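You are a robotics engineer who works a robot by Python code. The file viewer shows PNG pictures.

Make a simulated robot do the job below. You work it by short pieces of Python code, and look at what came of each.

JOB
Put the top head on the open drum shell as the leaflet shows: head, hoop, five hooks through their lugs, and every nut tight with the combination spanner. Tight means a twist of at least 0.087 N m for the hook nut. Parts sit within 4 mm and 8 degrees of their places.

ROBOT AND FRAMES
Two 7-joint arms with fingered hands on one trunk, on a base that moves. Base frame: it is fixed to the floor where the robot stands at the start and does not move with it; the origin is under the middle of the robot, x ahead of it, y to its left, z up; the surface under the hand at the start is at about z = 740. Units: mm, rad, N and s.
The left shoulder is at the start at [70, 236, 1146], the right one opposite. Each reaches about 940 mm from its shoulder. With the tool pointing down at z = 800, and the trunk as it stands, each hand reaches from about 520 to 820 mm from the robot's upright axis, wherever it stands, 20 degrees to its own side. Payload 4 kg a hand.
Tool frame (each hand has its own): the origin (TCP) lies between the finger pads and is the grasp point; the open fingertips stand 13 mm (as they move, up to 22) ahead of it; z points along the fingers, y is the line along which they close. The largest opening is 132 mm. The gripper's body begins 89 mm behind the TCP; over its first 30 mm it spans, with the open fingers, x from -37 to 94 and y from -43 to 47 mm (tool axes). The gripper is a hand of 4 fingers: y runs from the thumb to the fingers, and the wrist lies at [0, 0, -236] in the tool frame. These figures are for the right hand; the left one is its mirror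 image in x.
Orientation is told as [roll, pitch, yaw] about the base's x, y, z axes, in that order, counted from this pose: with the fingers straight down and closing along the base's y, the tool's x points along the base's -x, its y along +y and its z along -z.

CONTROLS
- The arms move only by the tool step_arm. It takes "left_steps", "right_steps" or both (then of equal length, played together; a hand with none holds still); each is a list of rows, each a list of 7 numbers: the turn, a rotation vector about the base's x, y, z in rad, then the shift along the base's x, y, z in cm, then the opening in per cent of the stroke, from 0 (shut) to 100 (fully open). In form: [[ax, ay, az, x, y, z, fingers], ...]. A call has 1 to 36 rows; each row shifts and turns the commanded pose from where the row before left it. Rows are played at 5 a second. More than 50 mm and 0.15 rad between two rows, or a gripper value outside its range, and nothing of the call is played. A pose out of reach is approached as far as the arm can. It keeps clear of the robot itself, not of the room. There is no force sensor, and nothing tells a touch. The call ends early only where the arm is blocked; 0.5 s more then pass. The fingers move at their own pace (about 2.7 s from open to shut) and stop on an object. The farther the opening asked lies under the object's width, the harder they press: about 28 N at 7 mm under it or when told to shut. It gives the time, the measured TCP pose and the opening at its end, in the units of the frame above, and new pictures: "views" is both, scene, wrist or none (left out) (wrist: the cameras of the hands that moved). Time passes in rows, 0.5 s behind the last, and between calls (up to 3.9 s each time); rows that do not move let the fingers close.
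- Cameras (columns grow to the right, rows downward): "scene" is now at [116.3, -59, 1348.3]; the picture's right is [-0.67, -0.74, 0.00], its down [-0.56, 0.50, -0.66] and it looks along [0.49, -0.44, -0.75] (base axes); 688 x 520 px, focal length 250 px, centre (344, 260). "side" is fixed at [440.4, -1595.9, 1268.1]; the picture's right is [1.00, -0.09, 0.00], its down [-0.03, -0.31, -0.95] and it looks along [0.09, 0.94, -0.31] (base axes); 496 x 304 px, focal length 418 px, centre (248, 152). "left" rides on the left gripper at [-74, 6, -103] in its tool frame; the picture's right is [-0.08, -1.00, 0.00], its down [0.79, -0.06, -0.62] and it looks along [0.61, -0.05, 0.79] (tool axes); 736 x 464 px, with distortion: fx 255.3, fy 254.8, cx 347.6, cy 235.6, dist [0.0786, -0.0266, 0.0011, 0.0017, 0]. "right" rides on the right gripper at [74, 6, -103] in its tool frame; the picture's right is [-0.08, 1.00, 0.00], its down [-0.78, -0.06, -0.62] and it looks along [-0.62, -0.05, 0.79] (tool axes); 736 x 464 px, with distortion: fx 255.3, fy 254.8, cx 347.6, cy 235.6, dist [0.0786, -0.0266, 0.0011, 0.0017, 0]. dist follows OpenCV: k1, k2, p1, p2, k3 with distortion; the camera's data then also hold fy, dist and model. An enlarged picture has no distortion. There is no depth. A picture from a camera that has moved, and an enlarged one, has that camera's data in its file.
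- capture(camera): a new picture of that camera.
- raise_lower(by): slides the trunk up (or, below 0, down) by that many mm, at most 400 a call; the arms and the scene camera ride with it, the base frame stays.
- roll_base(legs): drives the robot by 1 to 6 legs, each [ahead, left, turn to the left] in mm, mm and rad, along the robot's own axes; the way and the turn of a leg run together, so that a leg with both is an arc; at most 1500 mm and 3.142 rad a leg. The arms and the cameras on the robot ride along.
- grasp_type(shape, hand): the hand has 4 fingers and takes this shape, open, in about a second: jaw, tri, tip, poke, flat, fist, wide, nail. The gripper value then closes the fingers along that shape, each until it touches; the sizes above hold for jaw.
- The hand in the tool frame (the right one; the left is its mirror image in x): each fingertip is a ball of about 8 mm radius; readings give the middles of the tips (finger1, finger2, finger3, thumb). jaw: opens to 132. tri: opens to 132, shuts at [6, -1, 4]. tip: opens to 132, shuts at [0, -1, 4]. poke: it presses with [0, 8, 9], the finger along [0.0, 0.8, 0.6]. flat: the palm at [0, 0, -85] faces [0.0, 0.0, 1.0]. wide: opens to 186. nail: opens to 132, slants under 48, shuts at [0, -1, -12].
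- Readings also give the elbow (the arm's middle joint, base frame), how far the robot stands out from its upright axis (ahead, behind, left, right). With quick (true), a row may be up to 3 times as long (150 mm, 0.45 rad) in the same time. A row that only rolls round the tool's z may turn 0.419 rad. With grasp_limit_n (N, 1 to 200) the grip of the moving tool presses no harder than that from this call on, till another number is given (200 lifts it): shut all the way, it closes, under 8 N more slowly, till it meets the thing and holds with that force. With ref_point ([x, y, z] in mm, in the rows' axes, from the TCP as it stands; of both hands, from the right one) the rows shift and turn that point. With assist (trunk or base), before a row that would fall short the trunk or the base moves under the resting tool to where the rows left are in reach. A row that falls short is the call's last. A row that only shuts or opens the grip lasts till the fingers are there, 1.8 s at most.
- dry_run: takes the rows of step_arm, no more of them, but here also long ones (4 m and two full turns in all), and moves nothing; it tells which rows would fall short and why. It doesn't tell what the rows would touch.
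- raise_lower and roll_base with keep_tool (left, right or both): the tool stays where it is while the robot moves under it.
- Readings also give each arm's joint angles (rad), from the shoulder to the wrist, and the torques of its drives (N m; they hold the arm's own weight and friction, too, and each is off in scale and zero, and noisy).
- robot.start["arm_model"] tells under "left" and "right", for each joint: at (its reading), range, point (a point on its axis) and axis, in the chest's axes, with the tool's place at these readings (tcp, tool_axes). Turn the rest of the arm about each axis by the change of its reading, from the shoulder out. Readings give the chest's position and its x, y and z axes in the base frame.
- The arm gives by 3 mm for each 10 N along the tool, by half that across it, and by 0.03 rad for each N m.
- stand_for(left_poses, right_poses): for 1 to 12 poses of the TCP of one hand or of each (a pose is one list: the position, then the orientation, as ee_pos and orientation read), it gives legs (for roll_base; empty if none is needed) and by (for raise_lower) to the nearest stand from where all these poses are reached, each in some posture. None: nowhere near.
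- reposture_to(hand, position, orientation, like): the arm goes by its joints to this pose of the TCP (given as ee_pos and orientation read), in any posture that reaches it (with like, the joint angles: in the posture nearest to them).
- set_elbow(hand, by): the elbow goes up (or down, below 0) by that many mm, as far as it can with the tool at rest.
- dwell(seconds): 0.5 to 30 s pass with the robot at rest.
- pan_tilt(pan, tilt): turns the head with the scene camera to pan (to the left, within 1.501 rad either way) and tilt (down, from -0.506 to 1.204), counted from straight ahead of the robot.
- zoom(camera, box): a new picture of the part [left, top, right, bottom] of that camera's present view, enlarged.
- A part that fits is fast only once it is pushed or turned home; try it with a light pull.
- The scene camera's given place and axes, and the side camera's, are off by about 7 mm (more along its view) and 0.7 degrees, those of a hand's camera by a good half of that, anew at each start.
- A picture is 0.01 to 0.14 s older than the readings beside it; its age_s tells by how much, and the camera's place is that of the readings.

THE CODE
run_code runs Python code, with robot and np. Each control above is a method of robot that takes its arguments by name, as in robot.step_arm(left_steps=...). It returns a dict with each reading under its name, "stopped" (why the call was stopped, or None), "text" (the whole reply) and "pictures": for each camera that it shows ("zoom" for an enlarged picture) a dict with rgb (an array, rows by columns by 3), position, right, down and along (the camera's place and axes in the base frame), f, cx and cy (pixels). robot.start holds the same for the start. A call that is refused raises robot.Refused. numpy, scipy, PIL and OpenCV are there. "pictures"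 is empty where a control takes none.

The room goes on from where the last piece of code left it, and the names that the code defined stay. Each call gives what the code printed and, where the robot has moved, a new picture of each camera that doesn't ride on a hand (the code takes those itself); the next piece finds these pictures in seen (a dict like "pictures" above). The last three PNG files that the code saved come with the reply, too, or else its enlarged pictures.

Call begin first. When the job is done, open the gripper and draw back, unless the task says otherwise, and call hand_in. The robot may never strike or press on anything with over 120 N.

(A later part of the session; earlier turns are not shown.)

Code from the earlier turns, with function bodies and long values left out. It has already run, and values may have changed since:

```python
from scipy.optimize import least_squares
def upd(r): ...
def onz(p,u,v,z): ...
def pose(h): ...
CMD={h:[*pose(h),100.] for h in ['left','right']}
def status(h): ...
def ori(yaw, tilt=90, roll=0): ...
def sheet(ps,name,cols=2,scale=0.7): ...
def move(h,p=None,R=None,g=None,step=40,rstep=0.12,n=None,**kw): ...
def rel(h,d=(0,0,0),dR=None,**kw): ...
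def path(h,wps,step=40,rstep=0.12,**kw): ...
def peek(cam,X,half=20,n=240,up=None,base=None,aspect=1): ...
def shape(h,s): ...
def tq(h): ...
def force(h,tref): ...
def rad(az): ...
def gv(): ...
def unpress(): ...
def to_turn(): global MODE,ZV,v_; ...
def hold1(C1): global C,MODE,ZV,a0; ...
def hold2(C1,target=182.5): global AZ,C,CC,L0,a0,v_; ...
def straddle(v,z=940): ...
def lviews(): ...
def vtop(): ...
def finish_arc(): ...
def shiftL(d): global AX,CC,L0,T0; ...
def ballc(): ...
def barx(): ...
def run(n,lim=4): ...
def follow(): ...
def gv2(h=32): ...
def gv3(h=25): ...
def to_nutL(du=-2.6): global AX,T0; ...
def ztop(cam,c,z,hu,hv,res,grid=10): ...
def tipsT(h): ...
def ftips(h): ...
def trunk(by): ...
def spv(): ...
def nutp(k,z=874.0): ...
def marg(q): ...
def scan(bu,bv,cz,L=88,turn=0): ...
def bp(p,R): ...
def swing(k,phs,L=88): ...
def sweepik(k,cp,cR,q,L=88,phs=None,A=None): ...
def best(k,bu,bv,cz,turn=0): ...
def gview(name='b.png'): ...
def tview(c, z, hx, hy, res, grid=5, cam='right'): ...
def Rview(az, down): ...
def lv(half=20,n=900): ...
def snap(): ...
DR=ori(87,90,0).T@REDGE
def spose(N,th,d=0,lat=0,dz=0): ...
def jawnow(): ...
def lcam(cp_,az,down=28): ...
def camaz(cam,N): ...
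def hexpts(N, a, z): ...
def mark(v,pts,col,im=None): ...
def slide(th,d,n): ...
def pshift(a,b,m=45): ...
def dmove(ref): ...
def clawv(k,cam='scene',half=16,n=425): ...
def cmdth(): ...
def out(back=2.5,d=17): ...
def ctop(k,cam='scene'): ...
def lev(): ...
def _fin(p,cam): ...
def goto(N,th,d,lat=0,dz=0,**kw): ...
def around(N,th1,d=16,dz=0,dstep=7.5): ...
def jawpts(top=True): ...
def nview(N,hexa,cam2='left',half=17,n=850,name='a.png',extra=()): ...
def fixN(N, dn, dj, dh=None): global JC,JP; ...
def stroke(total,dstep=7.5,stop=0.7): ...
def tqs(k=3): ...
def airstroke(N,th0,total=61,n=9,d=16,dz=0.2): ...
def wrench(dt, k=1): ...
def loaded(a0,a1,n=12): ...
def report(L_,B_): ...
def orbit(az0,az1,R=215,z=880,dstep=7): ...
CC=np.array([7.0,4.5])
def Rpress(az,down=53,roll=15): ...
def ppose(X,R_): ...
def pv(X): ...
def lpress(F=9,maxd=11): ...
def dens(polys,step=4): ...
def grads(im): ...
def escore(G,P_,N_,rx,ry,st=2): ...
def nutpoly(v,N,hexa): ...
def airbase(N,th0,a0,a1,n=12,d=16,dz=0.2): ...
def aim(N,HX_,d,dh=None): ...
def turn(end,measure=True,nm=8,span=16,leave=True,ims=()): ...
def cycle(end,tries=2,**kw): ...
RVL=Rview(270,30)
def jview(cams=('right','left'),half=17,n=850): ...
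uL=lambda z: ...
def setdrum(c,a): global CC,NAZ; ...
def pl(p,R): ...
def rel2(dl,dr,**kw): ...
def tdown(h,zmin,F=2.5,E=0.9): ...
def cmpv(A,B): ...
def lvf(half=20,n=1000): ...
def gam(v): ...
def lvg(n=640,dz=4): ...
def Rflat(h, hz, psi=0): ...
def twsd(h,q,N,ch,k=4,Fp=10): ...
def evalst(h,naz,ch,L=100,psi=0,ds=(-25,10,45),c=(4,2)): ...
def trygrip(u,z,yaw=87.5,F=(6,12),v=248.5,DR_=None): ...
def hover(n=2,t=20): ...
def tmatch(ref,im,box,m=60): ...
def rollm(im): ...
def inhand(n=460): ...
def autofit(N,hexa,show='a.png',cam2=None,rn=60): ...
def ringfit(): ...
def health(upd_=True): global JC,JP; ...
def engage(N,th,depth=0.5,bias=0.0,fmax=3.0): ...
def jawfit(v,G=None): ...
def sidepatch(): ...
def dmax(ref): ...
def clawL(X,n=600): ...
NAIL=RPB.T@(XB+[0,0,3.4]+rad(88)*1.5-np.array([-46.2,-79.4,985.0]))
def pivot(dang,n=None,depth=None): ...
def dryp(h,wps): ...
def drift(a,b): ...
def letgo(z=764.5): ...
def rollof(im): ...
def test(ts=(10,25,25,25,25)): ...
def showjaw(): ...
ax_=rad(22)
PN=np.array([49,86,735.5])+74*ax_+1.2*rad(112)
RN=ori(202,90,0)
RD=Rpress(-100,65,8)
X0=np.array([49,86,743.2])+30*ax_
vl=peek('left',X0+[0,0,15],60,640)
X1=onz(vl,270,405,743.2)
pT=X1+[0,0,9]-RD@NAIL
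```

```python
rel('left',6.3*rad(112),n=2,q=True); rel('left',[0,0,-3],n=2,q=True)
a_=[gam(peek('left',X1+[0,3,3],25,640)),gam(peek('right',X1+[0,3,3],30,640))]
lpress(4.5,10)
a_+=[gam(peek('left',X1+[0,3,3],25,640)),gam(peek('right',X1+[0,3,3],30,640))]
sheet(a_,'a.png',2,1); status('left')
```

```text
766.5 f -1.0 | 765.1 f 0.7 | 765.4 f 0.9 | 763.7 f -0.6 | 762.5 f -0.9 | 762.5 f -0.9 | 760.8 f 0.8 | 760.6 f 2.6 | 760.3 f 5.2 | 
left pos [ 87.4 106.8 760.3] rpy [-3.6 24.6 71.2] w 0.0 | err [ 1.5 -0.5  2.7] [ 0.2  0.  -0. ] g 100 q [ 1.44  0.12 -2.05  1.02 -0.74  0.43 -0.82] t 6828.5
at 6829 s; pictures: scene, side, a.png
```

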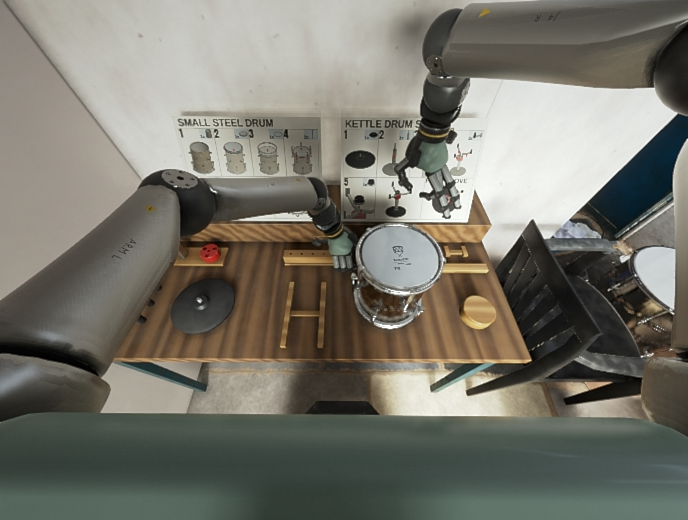

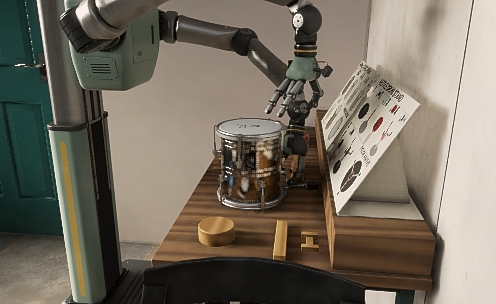

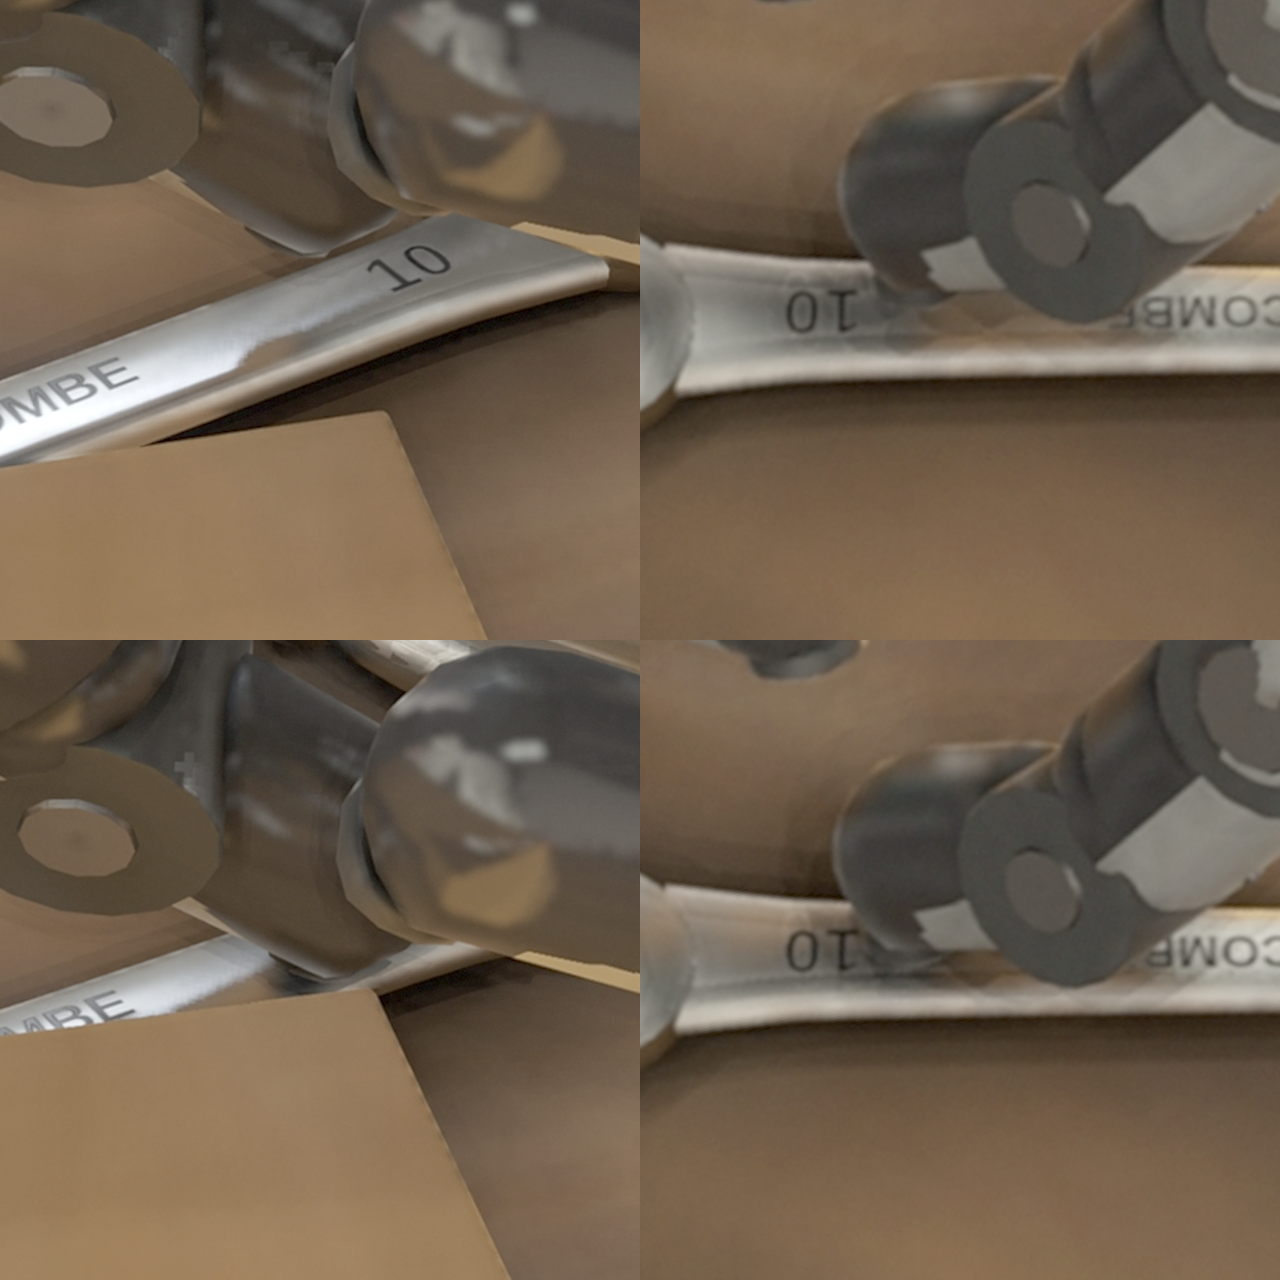

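```python
tip0=CMD['left'][0]+CMD['left'][1]@NAIL; print(tip0); ZT=tip0[2]
def drag(pts,step=5):
    wps=[]
    for (u_,v_,hd) in pts:
        R_=Rpress(hd,65,8); wps.append((np.array([u_,v_,ZT])-R_@NAIL,R_,None,None))
    path('left',wps,step=step,rstep=0.06)
tL=tq('left')
drag([(85,117,-102),(81,127,-106),(68,136,-115)])
print(force('left',tL).round(1))
def dv(c=(80,140)):
    sheet([gam(peek('right',[c[0],c[1],745],100,640)),gam(peek('scene',[c[0],c[1],745],100,640)),gam(peek('left',CMD['left'][0]+CMD['left'][1]@NAIL,50,640))],'a.png',3,1)
dv()
```

```text
[ 85.614 108.153 740.2  ]
left pos [ 69.8 135.1 759.1] rpy [-3.7 24.7 56.4] w 0.0 | err [1.8 0.  1.5] [ 0.  -0.   0.2] g 100 q [ 1.48  0.11 -2.16  1.01 -0.74  0.58 -1.05] t 6830.9
[-0.6  0.6 -4.6]
at 6831 s; pictures: scene, side, a.png
```

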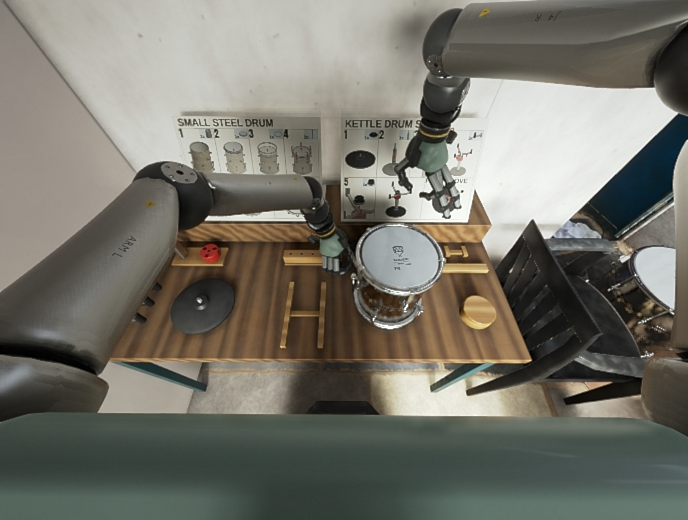

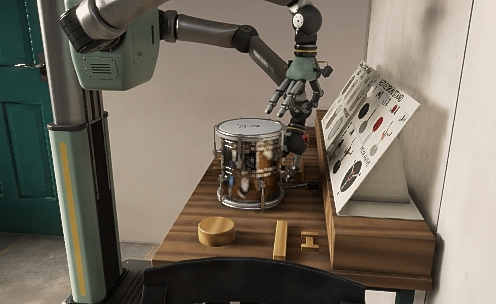

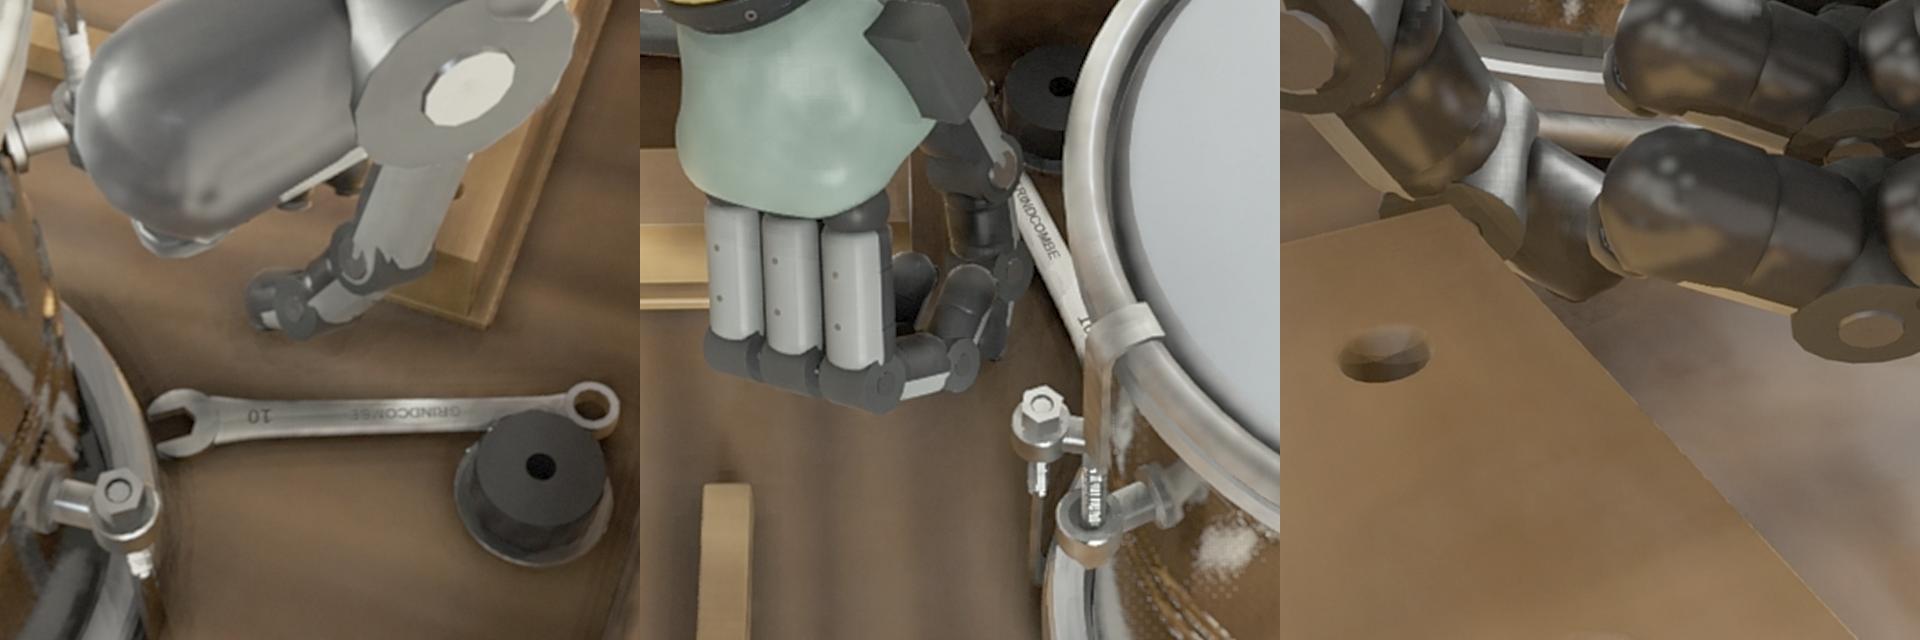

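```python
rel('left',[0,0,14],n=3,q=True)
RQ=Rpress(-130,52,8); tipq=lambda R_,z=752.: np.r_[CC,z]+rad(50)*R_
move('left',tipq(140,775)-RQ@NAIL,RQ,step=10); move('left',tipq(122,753)-RQ@NAIL,RQ,step=6)
print(ftips('left').round(1))
sheet([gam(peek('right',tipq(108),60,640)),gam(peek('scene',tipq(110,800),100,640)),gam(peek('side',tipq(130,830),110,640))],'a.png',3,1)
```

```text
left pos [ 66.7 122.3 792.1] rpy [-6.  37.6 39.9] w 0.0 | err [ 3.2 -0.8 -0.1] [ 0.1  0.2 -0.1] g 100 q [ 1.47 -0.02 -2.32  0.7  -0.66  1.1  -1.28] t 6833.5
left pos [ 52.1 107.6 771.7] rpy [-6.  37.6 39.9] w 0.0 | err [ 0.1 -1.8  1.5] [ 0.1  0.2 -0.1] g 100 q [ 1.43 -0.04 -2.31  0.7  -0.65  1.05 -1.27] t 6835.0
[[ 72.4 143.2 783.6]
 [ 56.9 131.2 796.8]
 [ 43.6 119.4 810.8]
 [ 50.1 105.9 768.6]]
at 6835 s; pictures: scene, side, a.png
```

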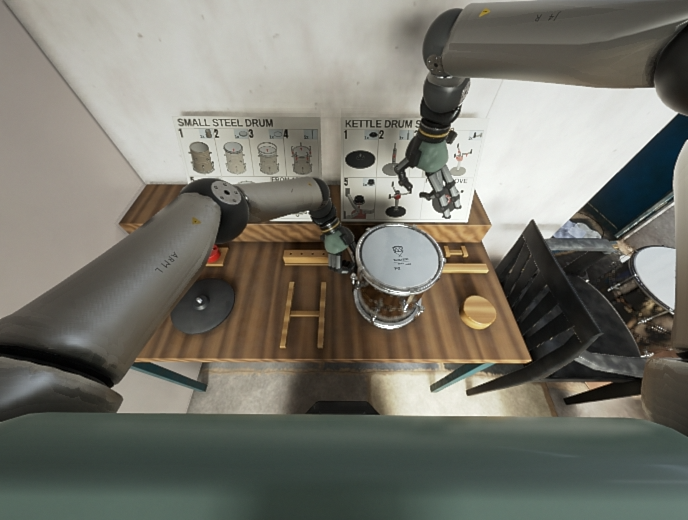

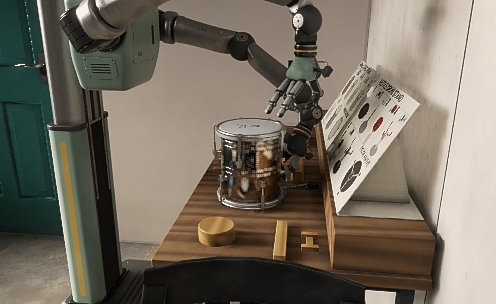

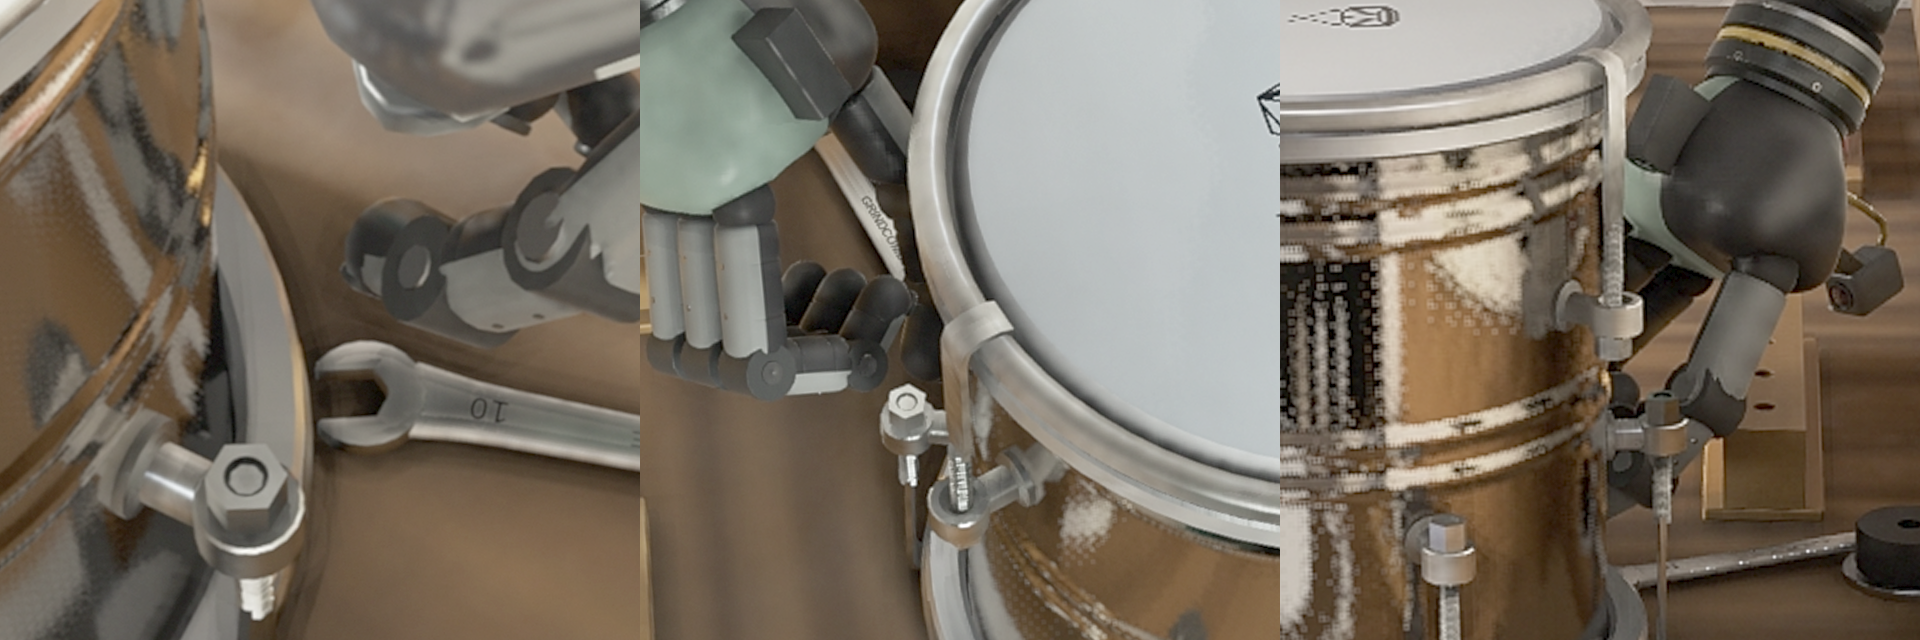

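```python
move('left',tipq(120,747)-RQ@NAIL,RQ,step=4,q=True); tL=tq('left'); ref=sidepatch()
for R_ in (114,110,106,100,94,89):
    move('left',tipq(R_,747)-RQ@NAIL,RQ,step=2,q=True); f=force('left',tL); print(R_,f.round(1),dmax(ref)[1] if R_>100 else '')
    if np.linalg.norm(f)>14: break
move('left',tipq(100,748)-RQ@NAIL,RQ,step=4,q=True)
sheet([gam(peek('right',tipq(100),70,640)),gam(peek('scene',[-20,40,850],150,640)),gam(peek('side',tipq(100,830),110,640))],'a.png',3,1)
```

```text
114 [-0.2 -0.9  0.4] (0.0,0.0|1.00) (0.0,0.0|1.00) (0.0,0.0|1.00)
110 [0.1 0.9 0.7] (0.0,0.0|1.00) (0.0,0.0|1.00) (0.0,0.0|1.00)
106 [ 2.7  1.7 -0.1] (-3.0,1.4|0.97) (-2.4,0.6|0.98) (-2.2,0.6|0.98)
100 [3.1 2.4 0.6] 
94 [ 2.6  1.4 -0.4] 
89 [ 2.8  1.8 -1.2]
at 6855 s; pictures: scene, side, a.png
```

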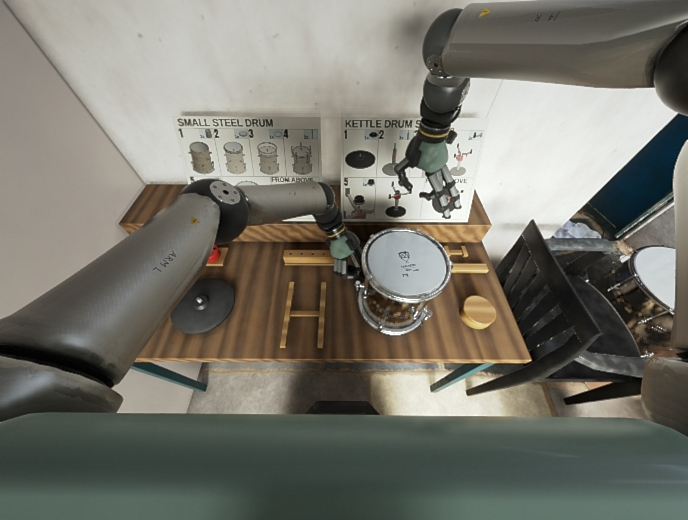

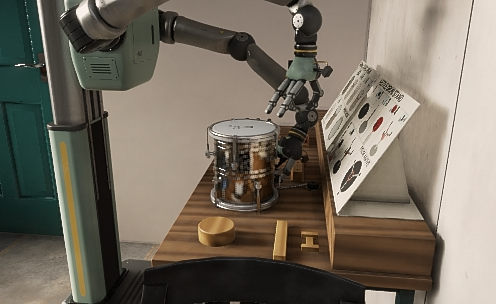

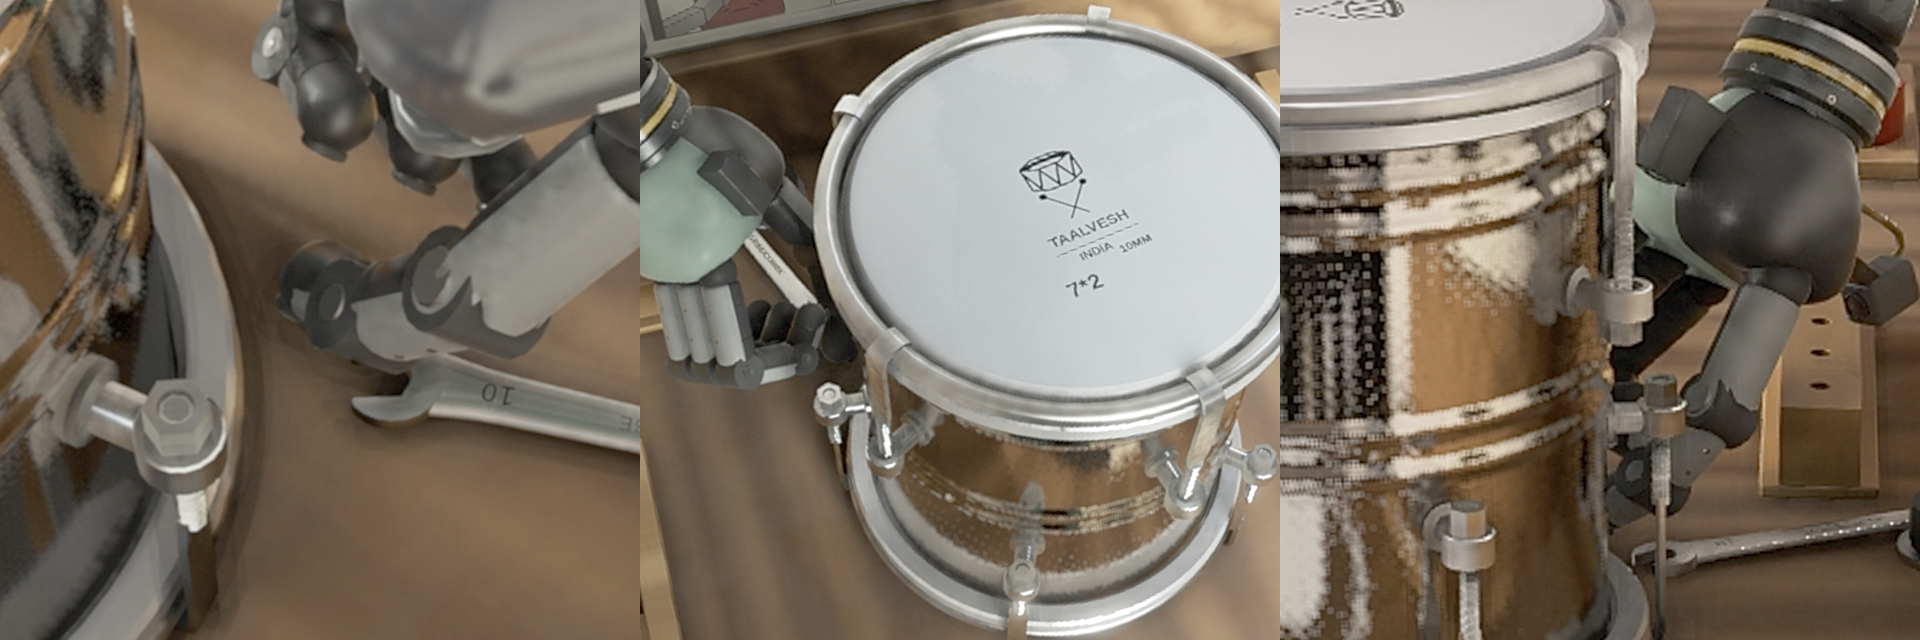

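```python
move('left',tipq(115,775)-RQ@NAIL,RQ,step=8,q=True); move('left',tipq(135,860)-RQ@NAIL,RQ,step=25,q=True); move('left',[40,220,960],Rpress(-90),q=True); move('left',[-30,290,1030],Rpress(-40))
shape('left','jaw')
vd=peek('scene',[-42,0,900],135,900); sheet([vd],'a.png',1,1)
```

```text
left pos [ -29.2  292.1 1032. ] rpy [-11.1  35.6 121.3] w 0.0 | err [0.8 2.1 2. ] [-0.  -0.1 -0.1] g 100 q [ 1.86  1.1  -1.69  2.41 -1.03 -0.19  0.34] t 6861.1
at 6862 s; pictures: scene, side, a.png
```

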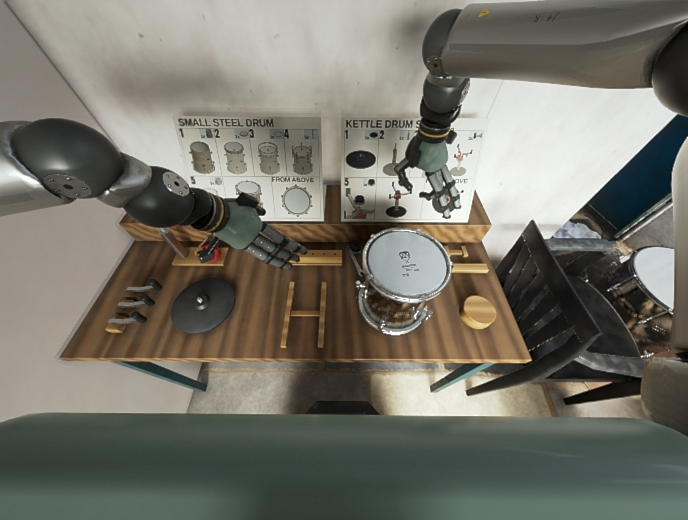

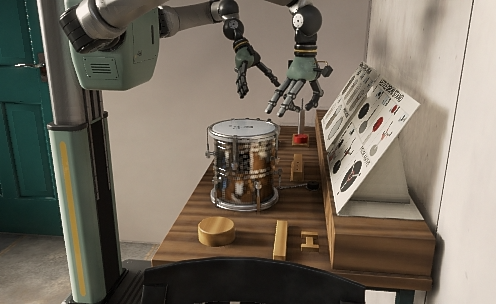

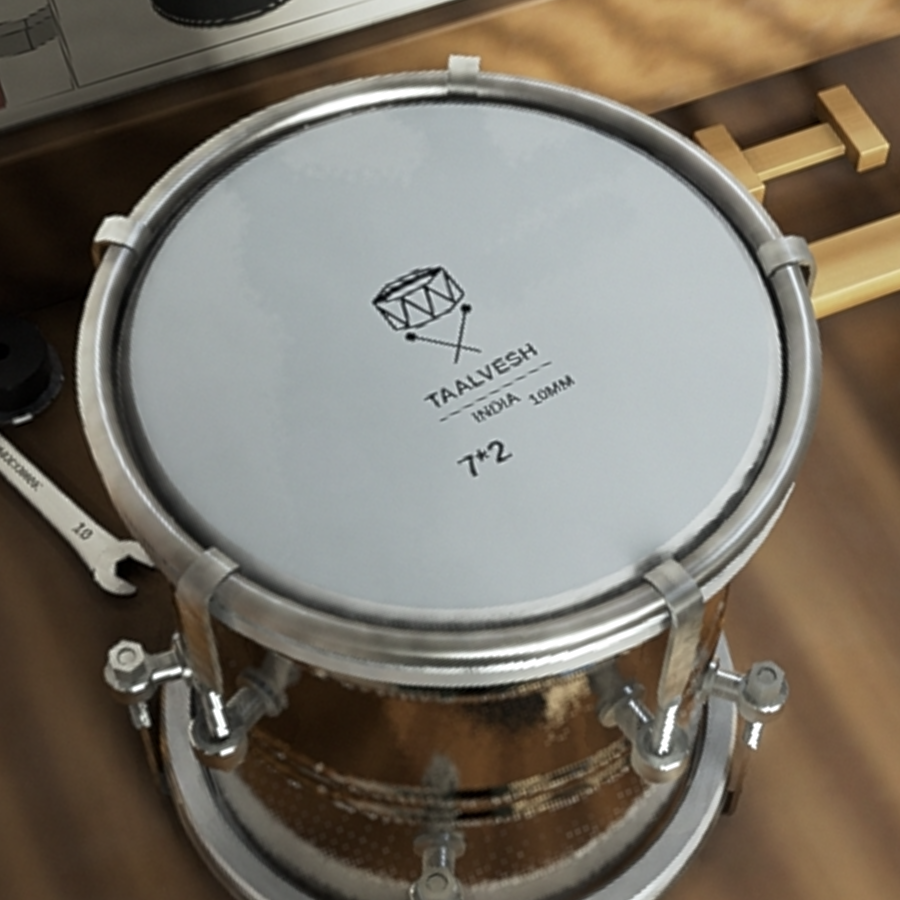

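```python
def fitclaws(v,pts,x0):
    Pm=np.array([onz(v,*p,964.4) for p in pts]); offs=np.arange(5)*72.
    r_=least_squares(lambda x:(np.c_[x[0]+x[3]*np.cos(np.radians(x[2]+offs)),x[1]+x[3]*np.sin(np.radians(x[2]+offs))]-Pm[:,:2]).ravel(),list(x0)+[99]); print(r_.x.round(1),r_.fun.round(1)); return r_.x[:2],r_.x[2]
c_,a0=fitclaws(vd,[(676,575),(790,250),(464,66),(115,228),(208,568)],[-42,0,187])
print(onz(vd,660,745,888.6),onz(vd,220,735,888.6))
setdrum(c_,a0)
move('right',[125,100,1020],ori(190,90,0),q=True); move('right',[110,110,900],ori(203,90,0),q=True); move('right',[105,108,830],ori(203,90,0))
vt=ztop('right',[105,115],743,75,55,0.16); sheet([vt],'a.png',1,1)
```

```text
[-45.    1.  191.2  99.9] [-1.   1.6  0.9 -0.7  0.9  0.4 -1.2 -1.   0.3 -0.3]
[-150.604  -18.139  888.6  ] [-99.945  94.186 888.6  ]
[-45.   1.] {'A': np.float64(191.2), 'B': np.float64(263.2), 'C': np.float64(335.2), 'D': np.float64(47.2), 'E': np.float64(119.2)}
right pos [107.6 108.7 828.8] rpy [  -0.1   -0.1 -156.8] w 22.4 | err [ 2.6  0.7 -1.2] [0.1 0.1 0.2] g 16 q [ 1.7   0.   -2.25  1.1  -1.    0.41 -2.37] t 6866.3
at 6866 s; pictures: scene, side, a.png
```

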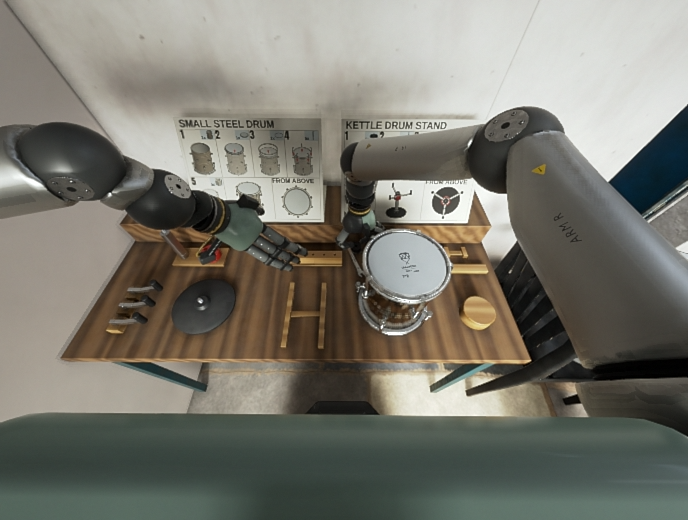

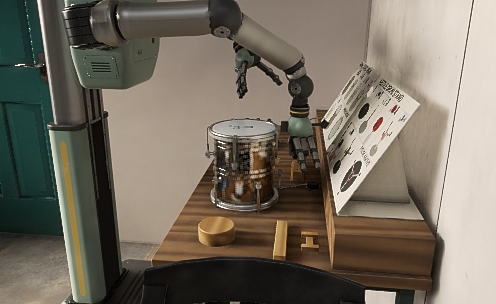

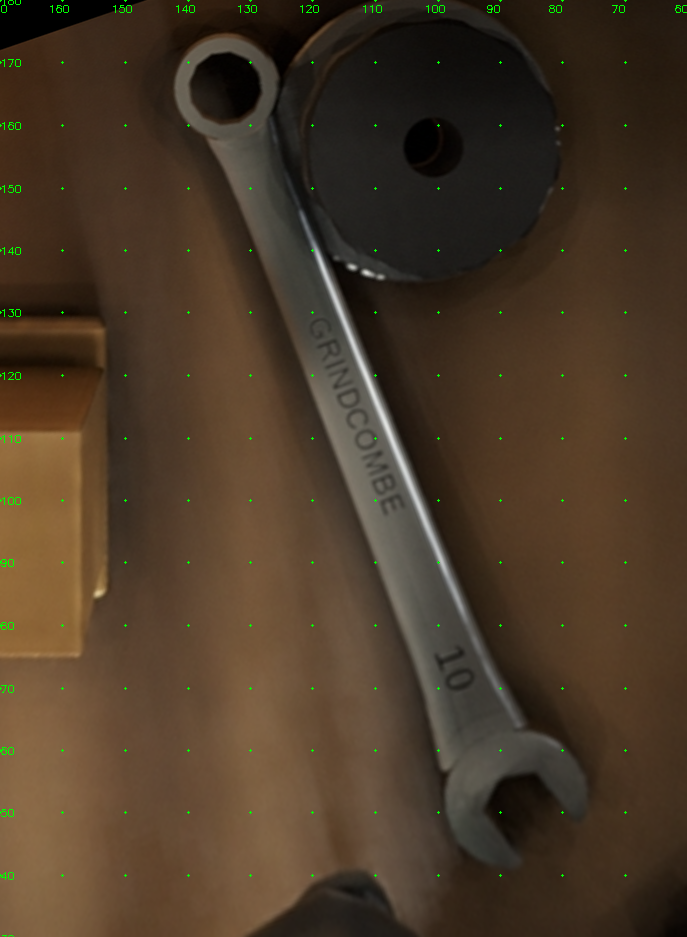

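```python
ax_=rad(22.6); PN=np.array([93.5,105.5,735.5]); RN=ori(202.6,90,0)
move('right',PN+[0,0,50],RN,15,n=4,q=True); t1=tq('right'); move('right',PN+[0,0,25],n=4); print(force('right',t1).round(1)); move('right',PN+[0,0,10],n=4); print(force('right',t1).round(1))
print(ftips('right').round(1))
sheet([gam(peek('right',PN+[0,0,15],50,800)),gam(peek('left',[90,115,790],80,800))],'a.png',2,1)
```

```text
right pos [ 95.3 104.3 759.1] rpy [  -0.1   -0.1 -157.4] w 20.6 | err [ 1.8 -1.2 -1.4] [0.1 0.1 0. ] g 15 q [ 1.57 -0.   -2.24  1.03 -0.97  0.32 -2.4 ] t 6868.8
[ 0.5  0.  -1.1]
right pos [ 95.9 104.8 744.7] rpy [  -0.1   -0.2 -157.4] w 20.6 | err [ 2.4 -0.7 -0.8] [0.  0.2 0. ] g 15 q [ 1.54 -0.02 -2.26  1.   -0.95  0.32 -2.4 ] t 6869.9
[ 0.6  0.  -1.2]
[[156.5  19.5 756.3]
 [102.9  88.  755. ]
 [114.8   1.9 756.7]
 [ 89.3 122.1 758. ]]
at 6870 s; pictures: scene, side, a.png
```

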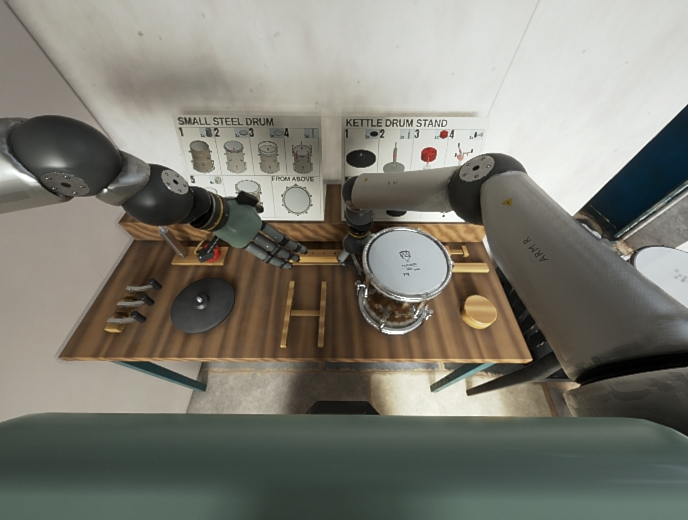

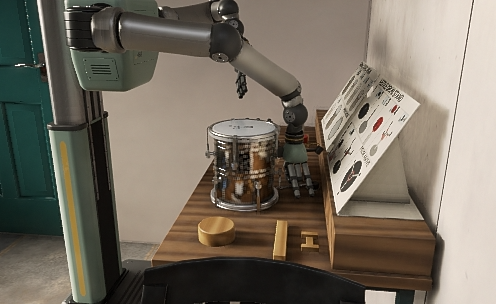

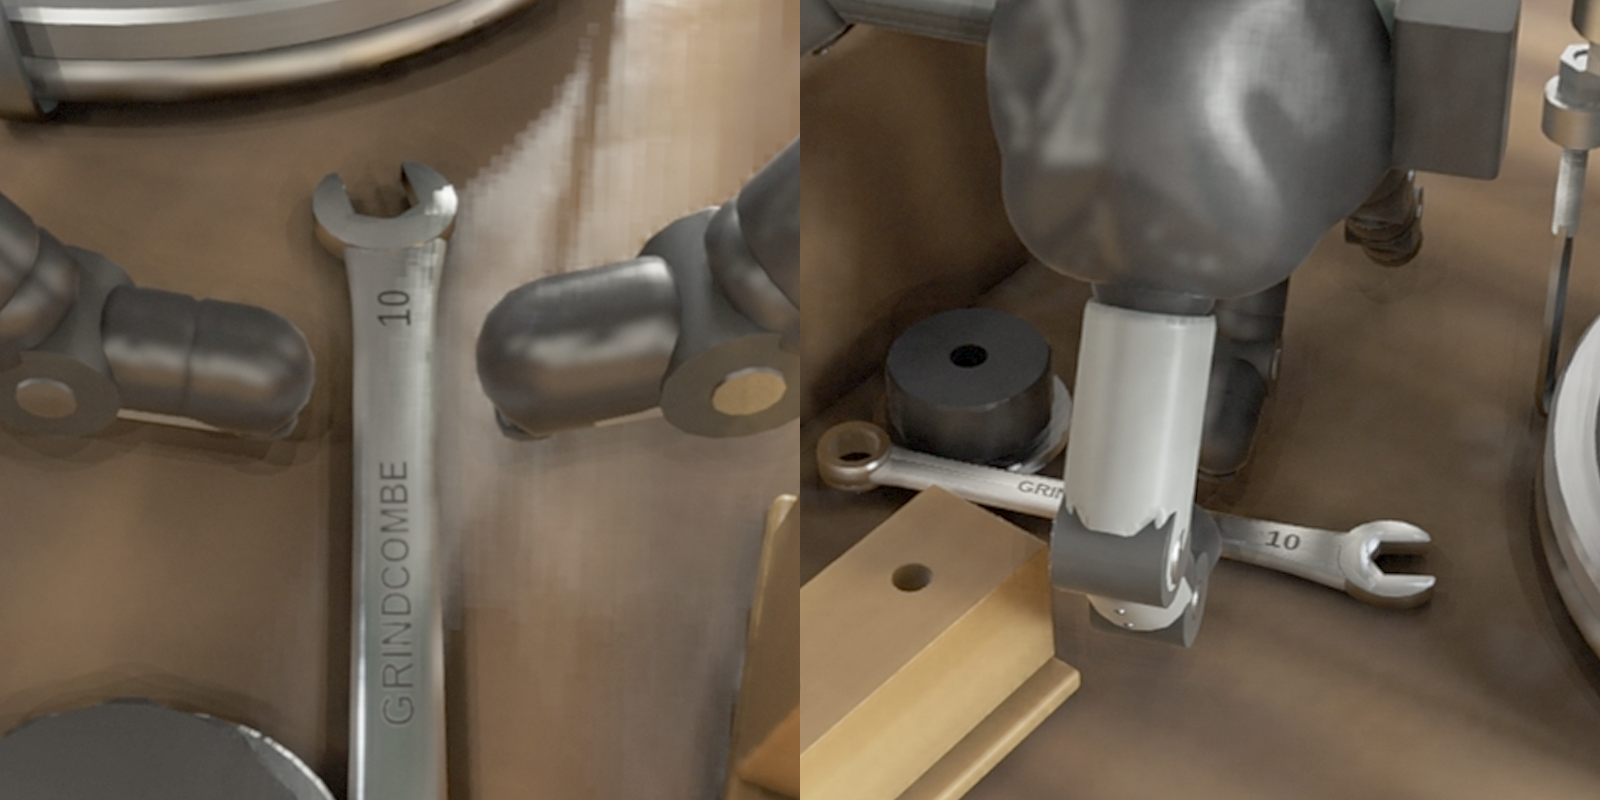

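```python
path('left',[([-80,430,980],Rpress(-75),100,None),([-143,430,900],RVL,100,None),([-143,400,830],RVL,100,None),([-143,392,797],RVL,100,None)])
move('right',PN+[0,0,4],n=3,q=True); t1=tq('right')
for i in range(8):
    rel('right',[0,0,-1],n=1,q=True); f=force('right',t1); print(pose('right')[0][2].round(1),f.round(1),end=' | ')
    if f[2]>3: break
move('right',g=0,n=5,grasp_limit_n=5)
a_=[gam(peek('right',PN+[0,0,10],35,700))]
rel('right',[0,0,16],n=2); a_+=[gam(peek('right',PN+[0,0,26],35,700)),gam(peek('side',PN+[10,0,20],70,700))]
sheet(a_,'a.png',3,0.9)
```

```text
left pos [-142.8  392.2  797.9] rpy [-0.5 60.  89.4] w 131.6 | err [0.2 0.2 0.9] [ 0.  -0.3 -0.2] g 100 q [ 1.29  1.32 -2.12  1.8  -0.31  0.72 -1.06] t 6873.6
736.4 [ 0.5 -0.  -1.3] | 736.2 [ 1.1 -0.   1.4] | 736.1 [-0.5 -0.5  4.3] | right pos [ 96.1 103.8 737.5] rpy [   0.6    0.2 -157.5] w 7.5 | err [ 2.6 -1.7  1. ] [-0.5 -0.4 -0.1] g 0 q [ 1.51 -0.03 -2.26  0.96 -0.96  0.31 -2.42] t 6877.4
right pos [ 94.4 104.2 750.6] rpy [   0.1   -0.1 -157.3] w 5.1 | err [ 0.9 -1.3 -1.9] [-0.1  0.1  0.1] g 0 q [ 1.54 -0.01 -2.24  1.   -0.97  0.31 -2.41] t 6878.3
at 6878 s; pictures: scene, side, a.png
```

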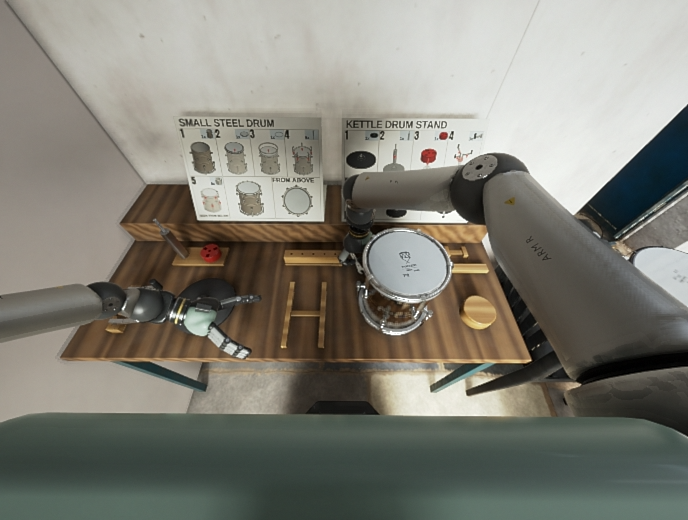

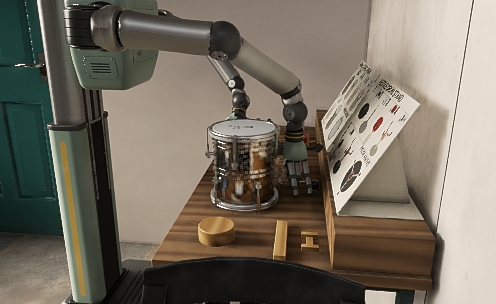

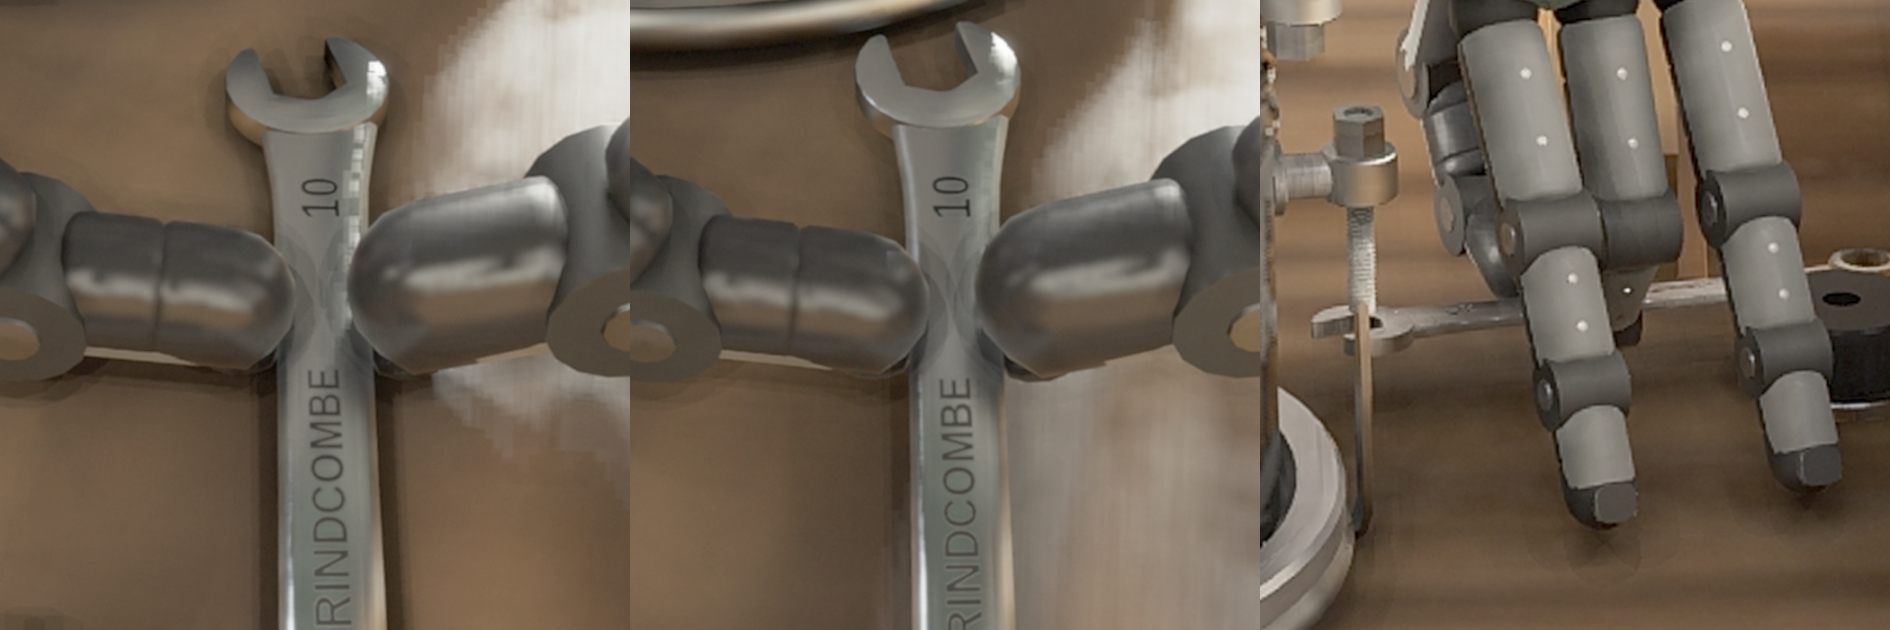

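```python
path('right',[([96,107,797],None,None,5),([100,200,797],ori(195,90,0),None,None),([20,262,795],ori(145,90,0),None,None),([-70,266,785],ori(100,90,0),None,None),([-141,265,775],ori(90,90,0),None,None),([-141,265,759],None,None,3)],step=22,rstep=0.11)
vt=ztop('right',[-140,255],764,30,90,0.15)
sheet([lvg(640,4)],'a.png',1,1); sheet([vt],'b.png',1,1)
```

```text
right pos [-139.8  264.   758.6] rpy [ 0.1  0.2 89.8] w 5.0 | err [ 1.2 -1.  -0.4] [-0.2  0.1 -0.2] g 0 q [ 1.42 -0.18 -1.94  1.52 -1.23 -0.13  0.13] t 6885.3
at 6885 s; pictures: scene, side, a.png, b.png
```

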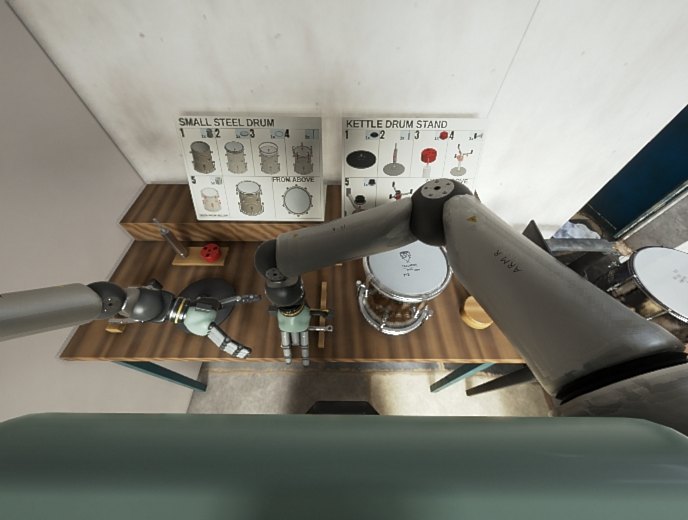

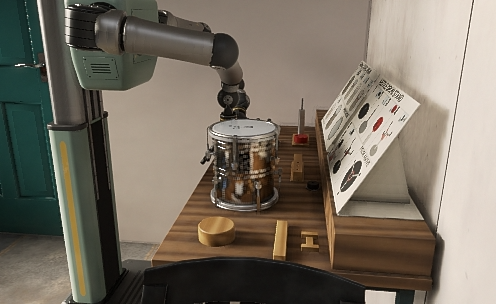

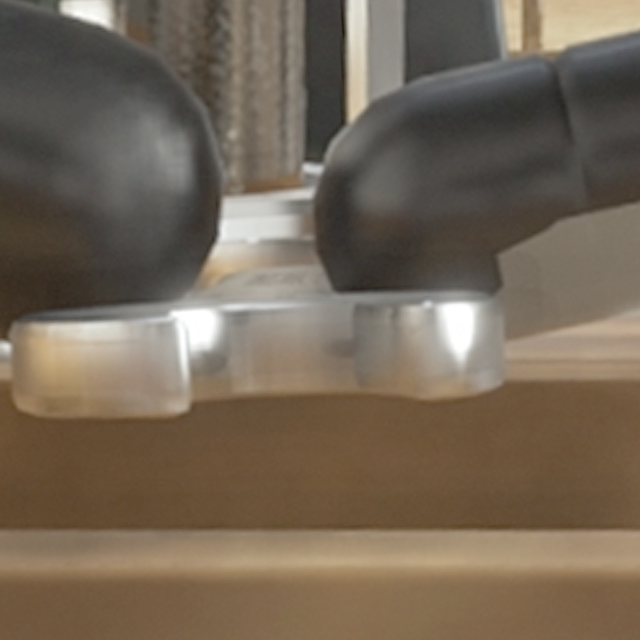

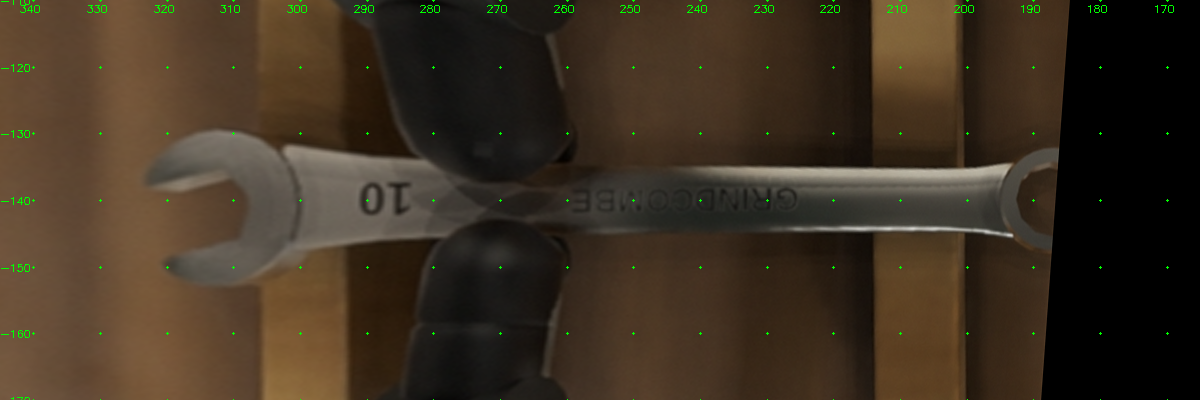

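```python
move('right',[-143,269.5,756],n=2,q=True); move('right',[-143,269.5,752.3],n=3); a_=[lvg(640,0)]
move('right',g=16,n=5,q=True); rel('right',[0,0,25],n=3,q=True); a_+=[lvg(640,0)]
move('right',[-141,255,820],n=3,q=True); shape('right','jaw'); move('right',[-141,250,815],ori(90,90,0)@DR,30,n=3); upd(robot.dwell(seconds=1.5))
vt=ztop('right',[-140,255],759,30,90,0.15)
sheet(a_,'a.png',2,1); sheet([vt],'b.png',1,1)
```

```text
right pos [-142.2  270.7  752.2] rpy [ 0.1  0.4 90.1] w 5.2 | err [ 0.8  1.2 -0.1] [-0.4  0.1  0.1] g 0 q [ 1.41 -0.19 -1.95  1.5  -1.22 -0.13  0.13] t 6887.2
right pos [-138.3  248.6  813.7] rpy [ 5.   0.2 90. ] w 87.9 | err [ 2.7 -1.4 -1.3] [-0.2  0.  -0. ] g 30 q [ 1.59 -0.13 -1.93  1.63 -1.19  0.08  0.18] t 6893.3
at 6895 s; pictures: scene, side, a.png, b.png
```

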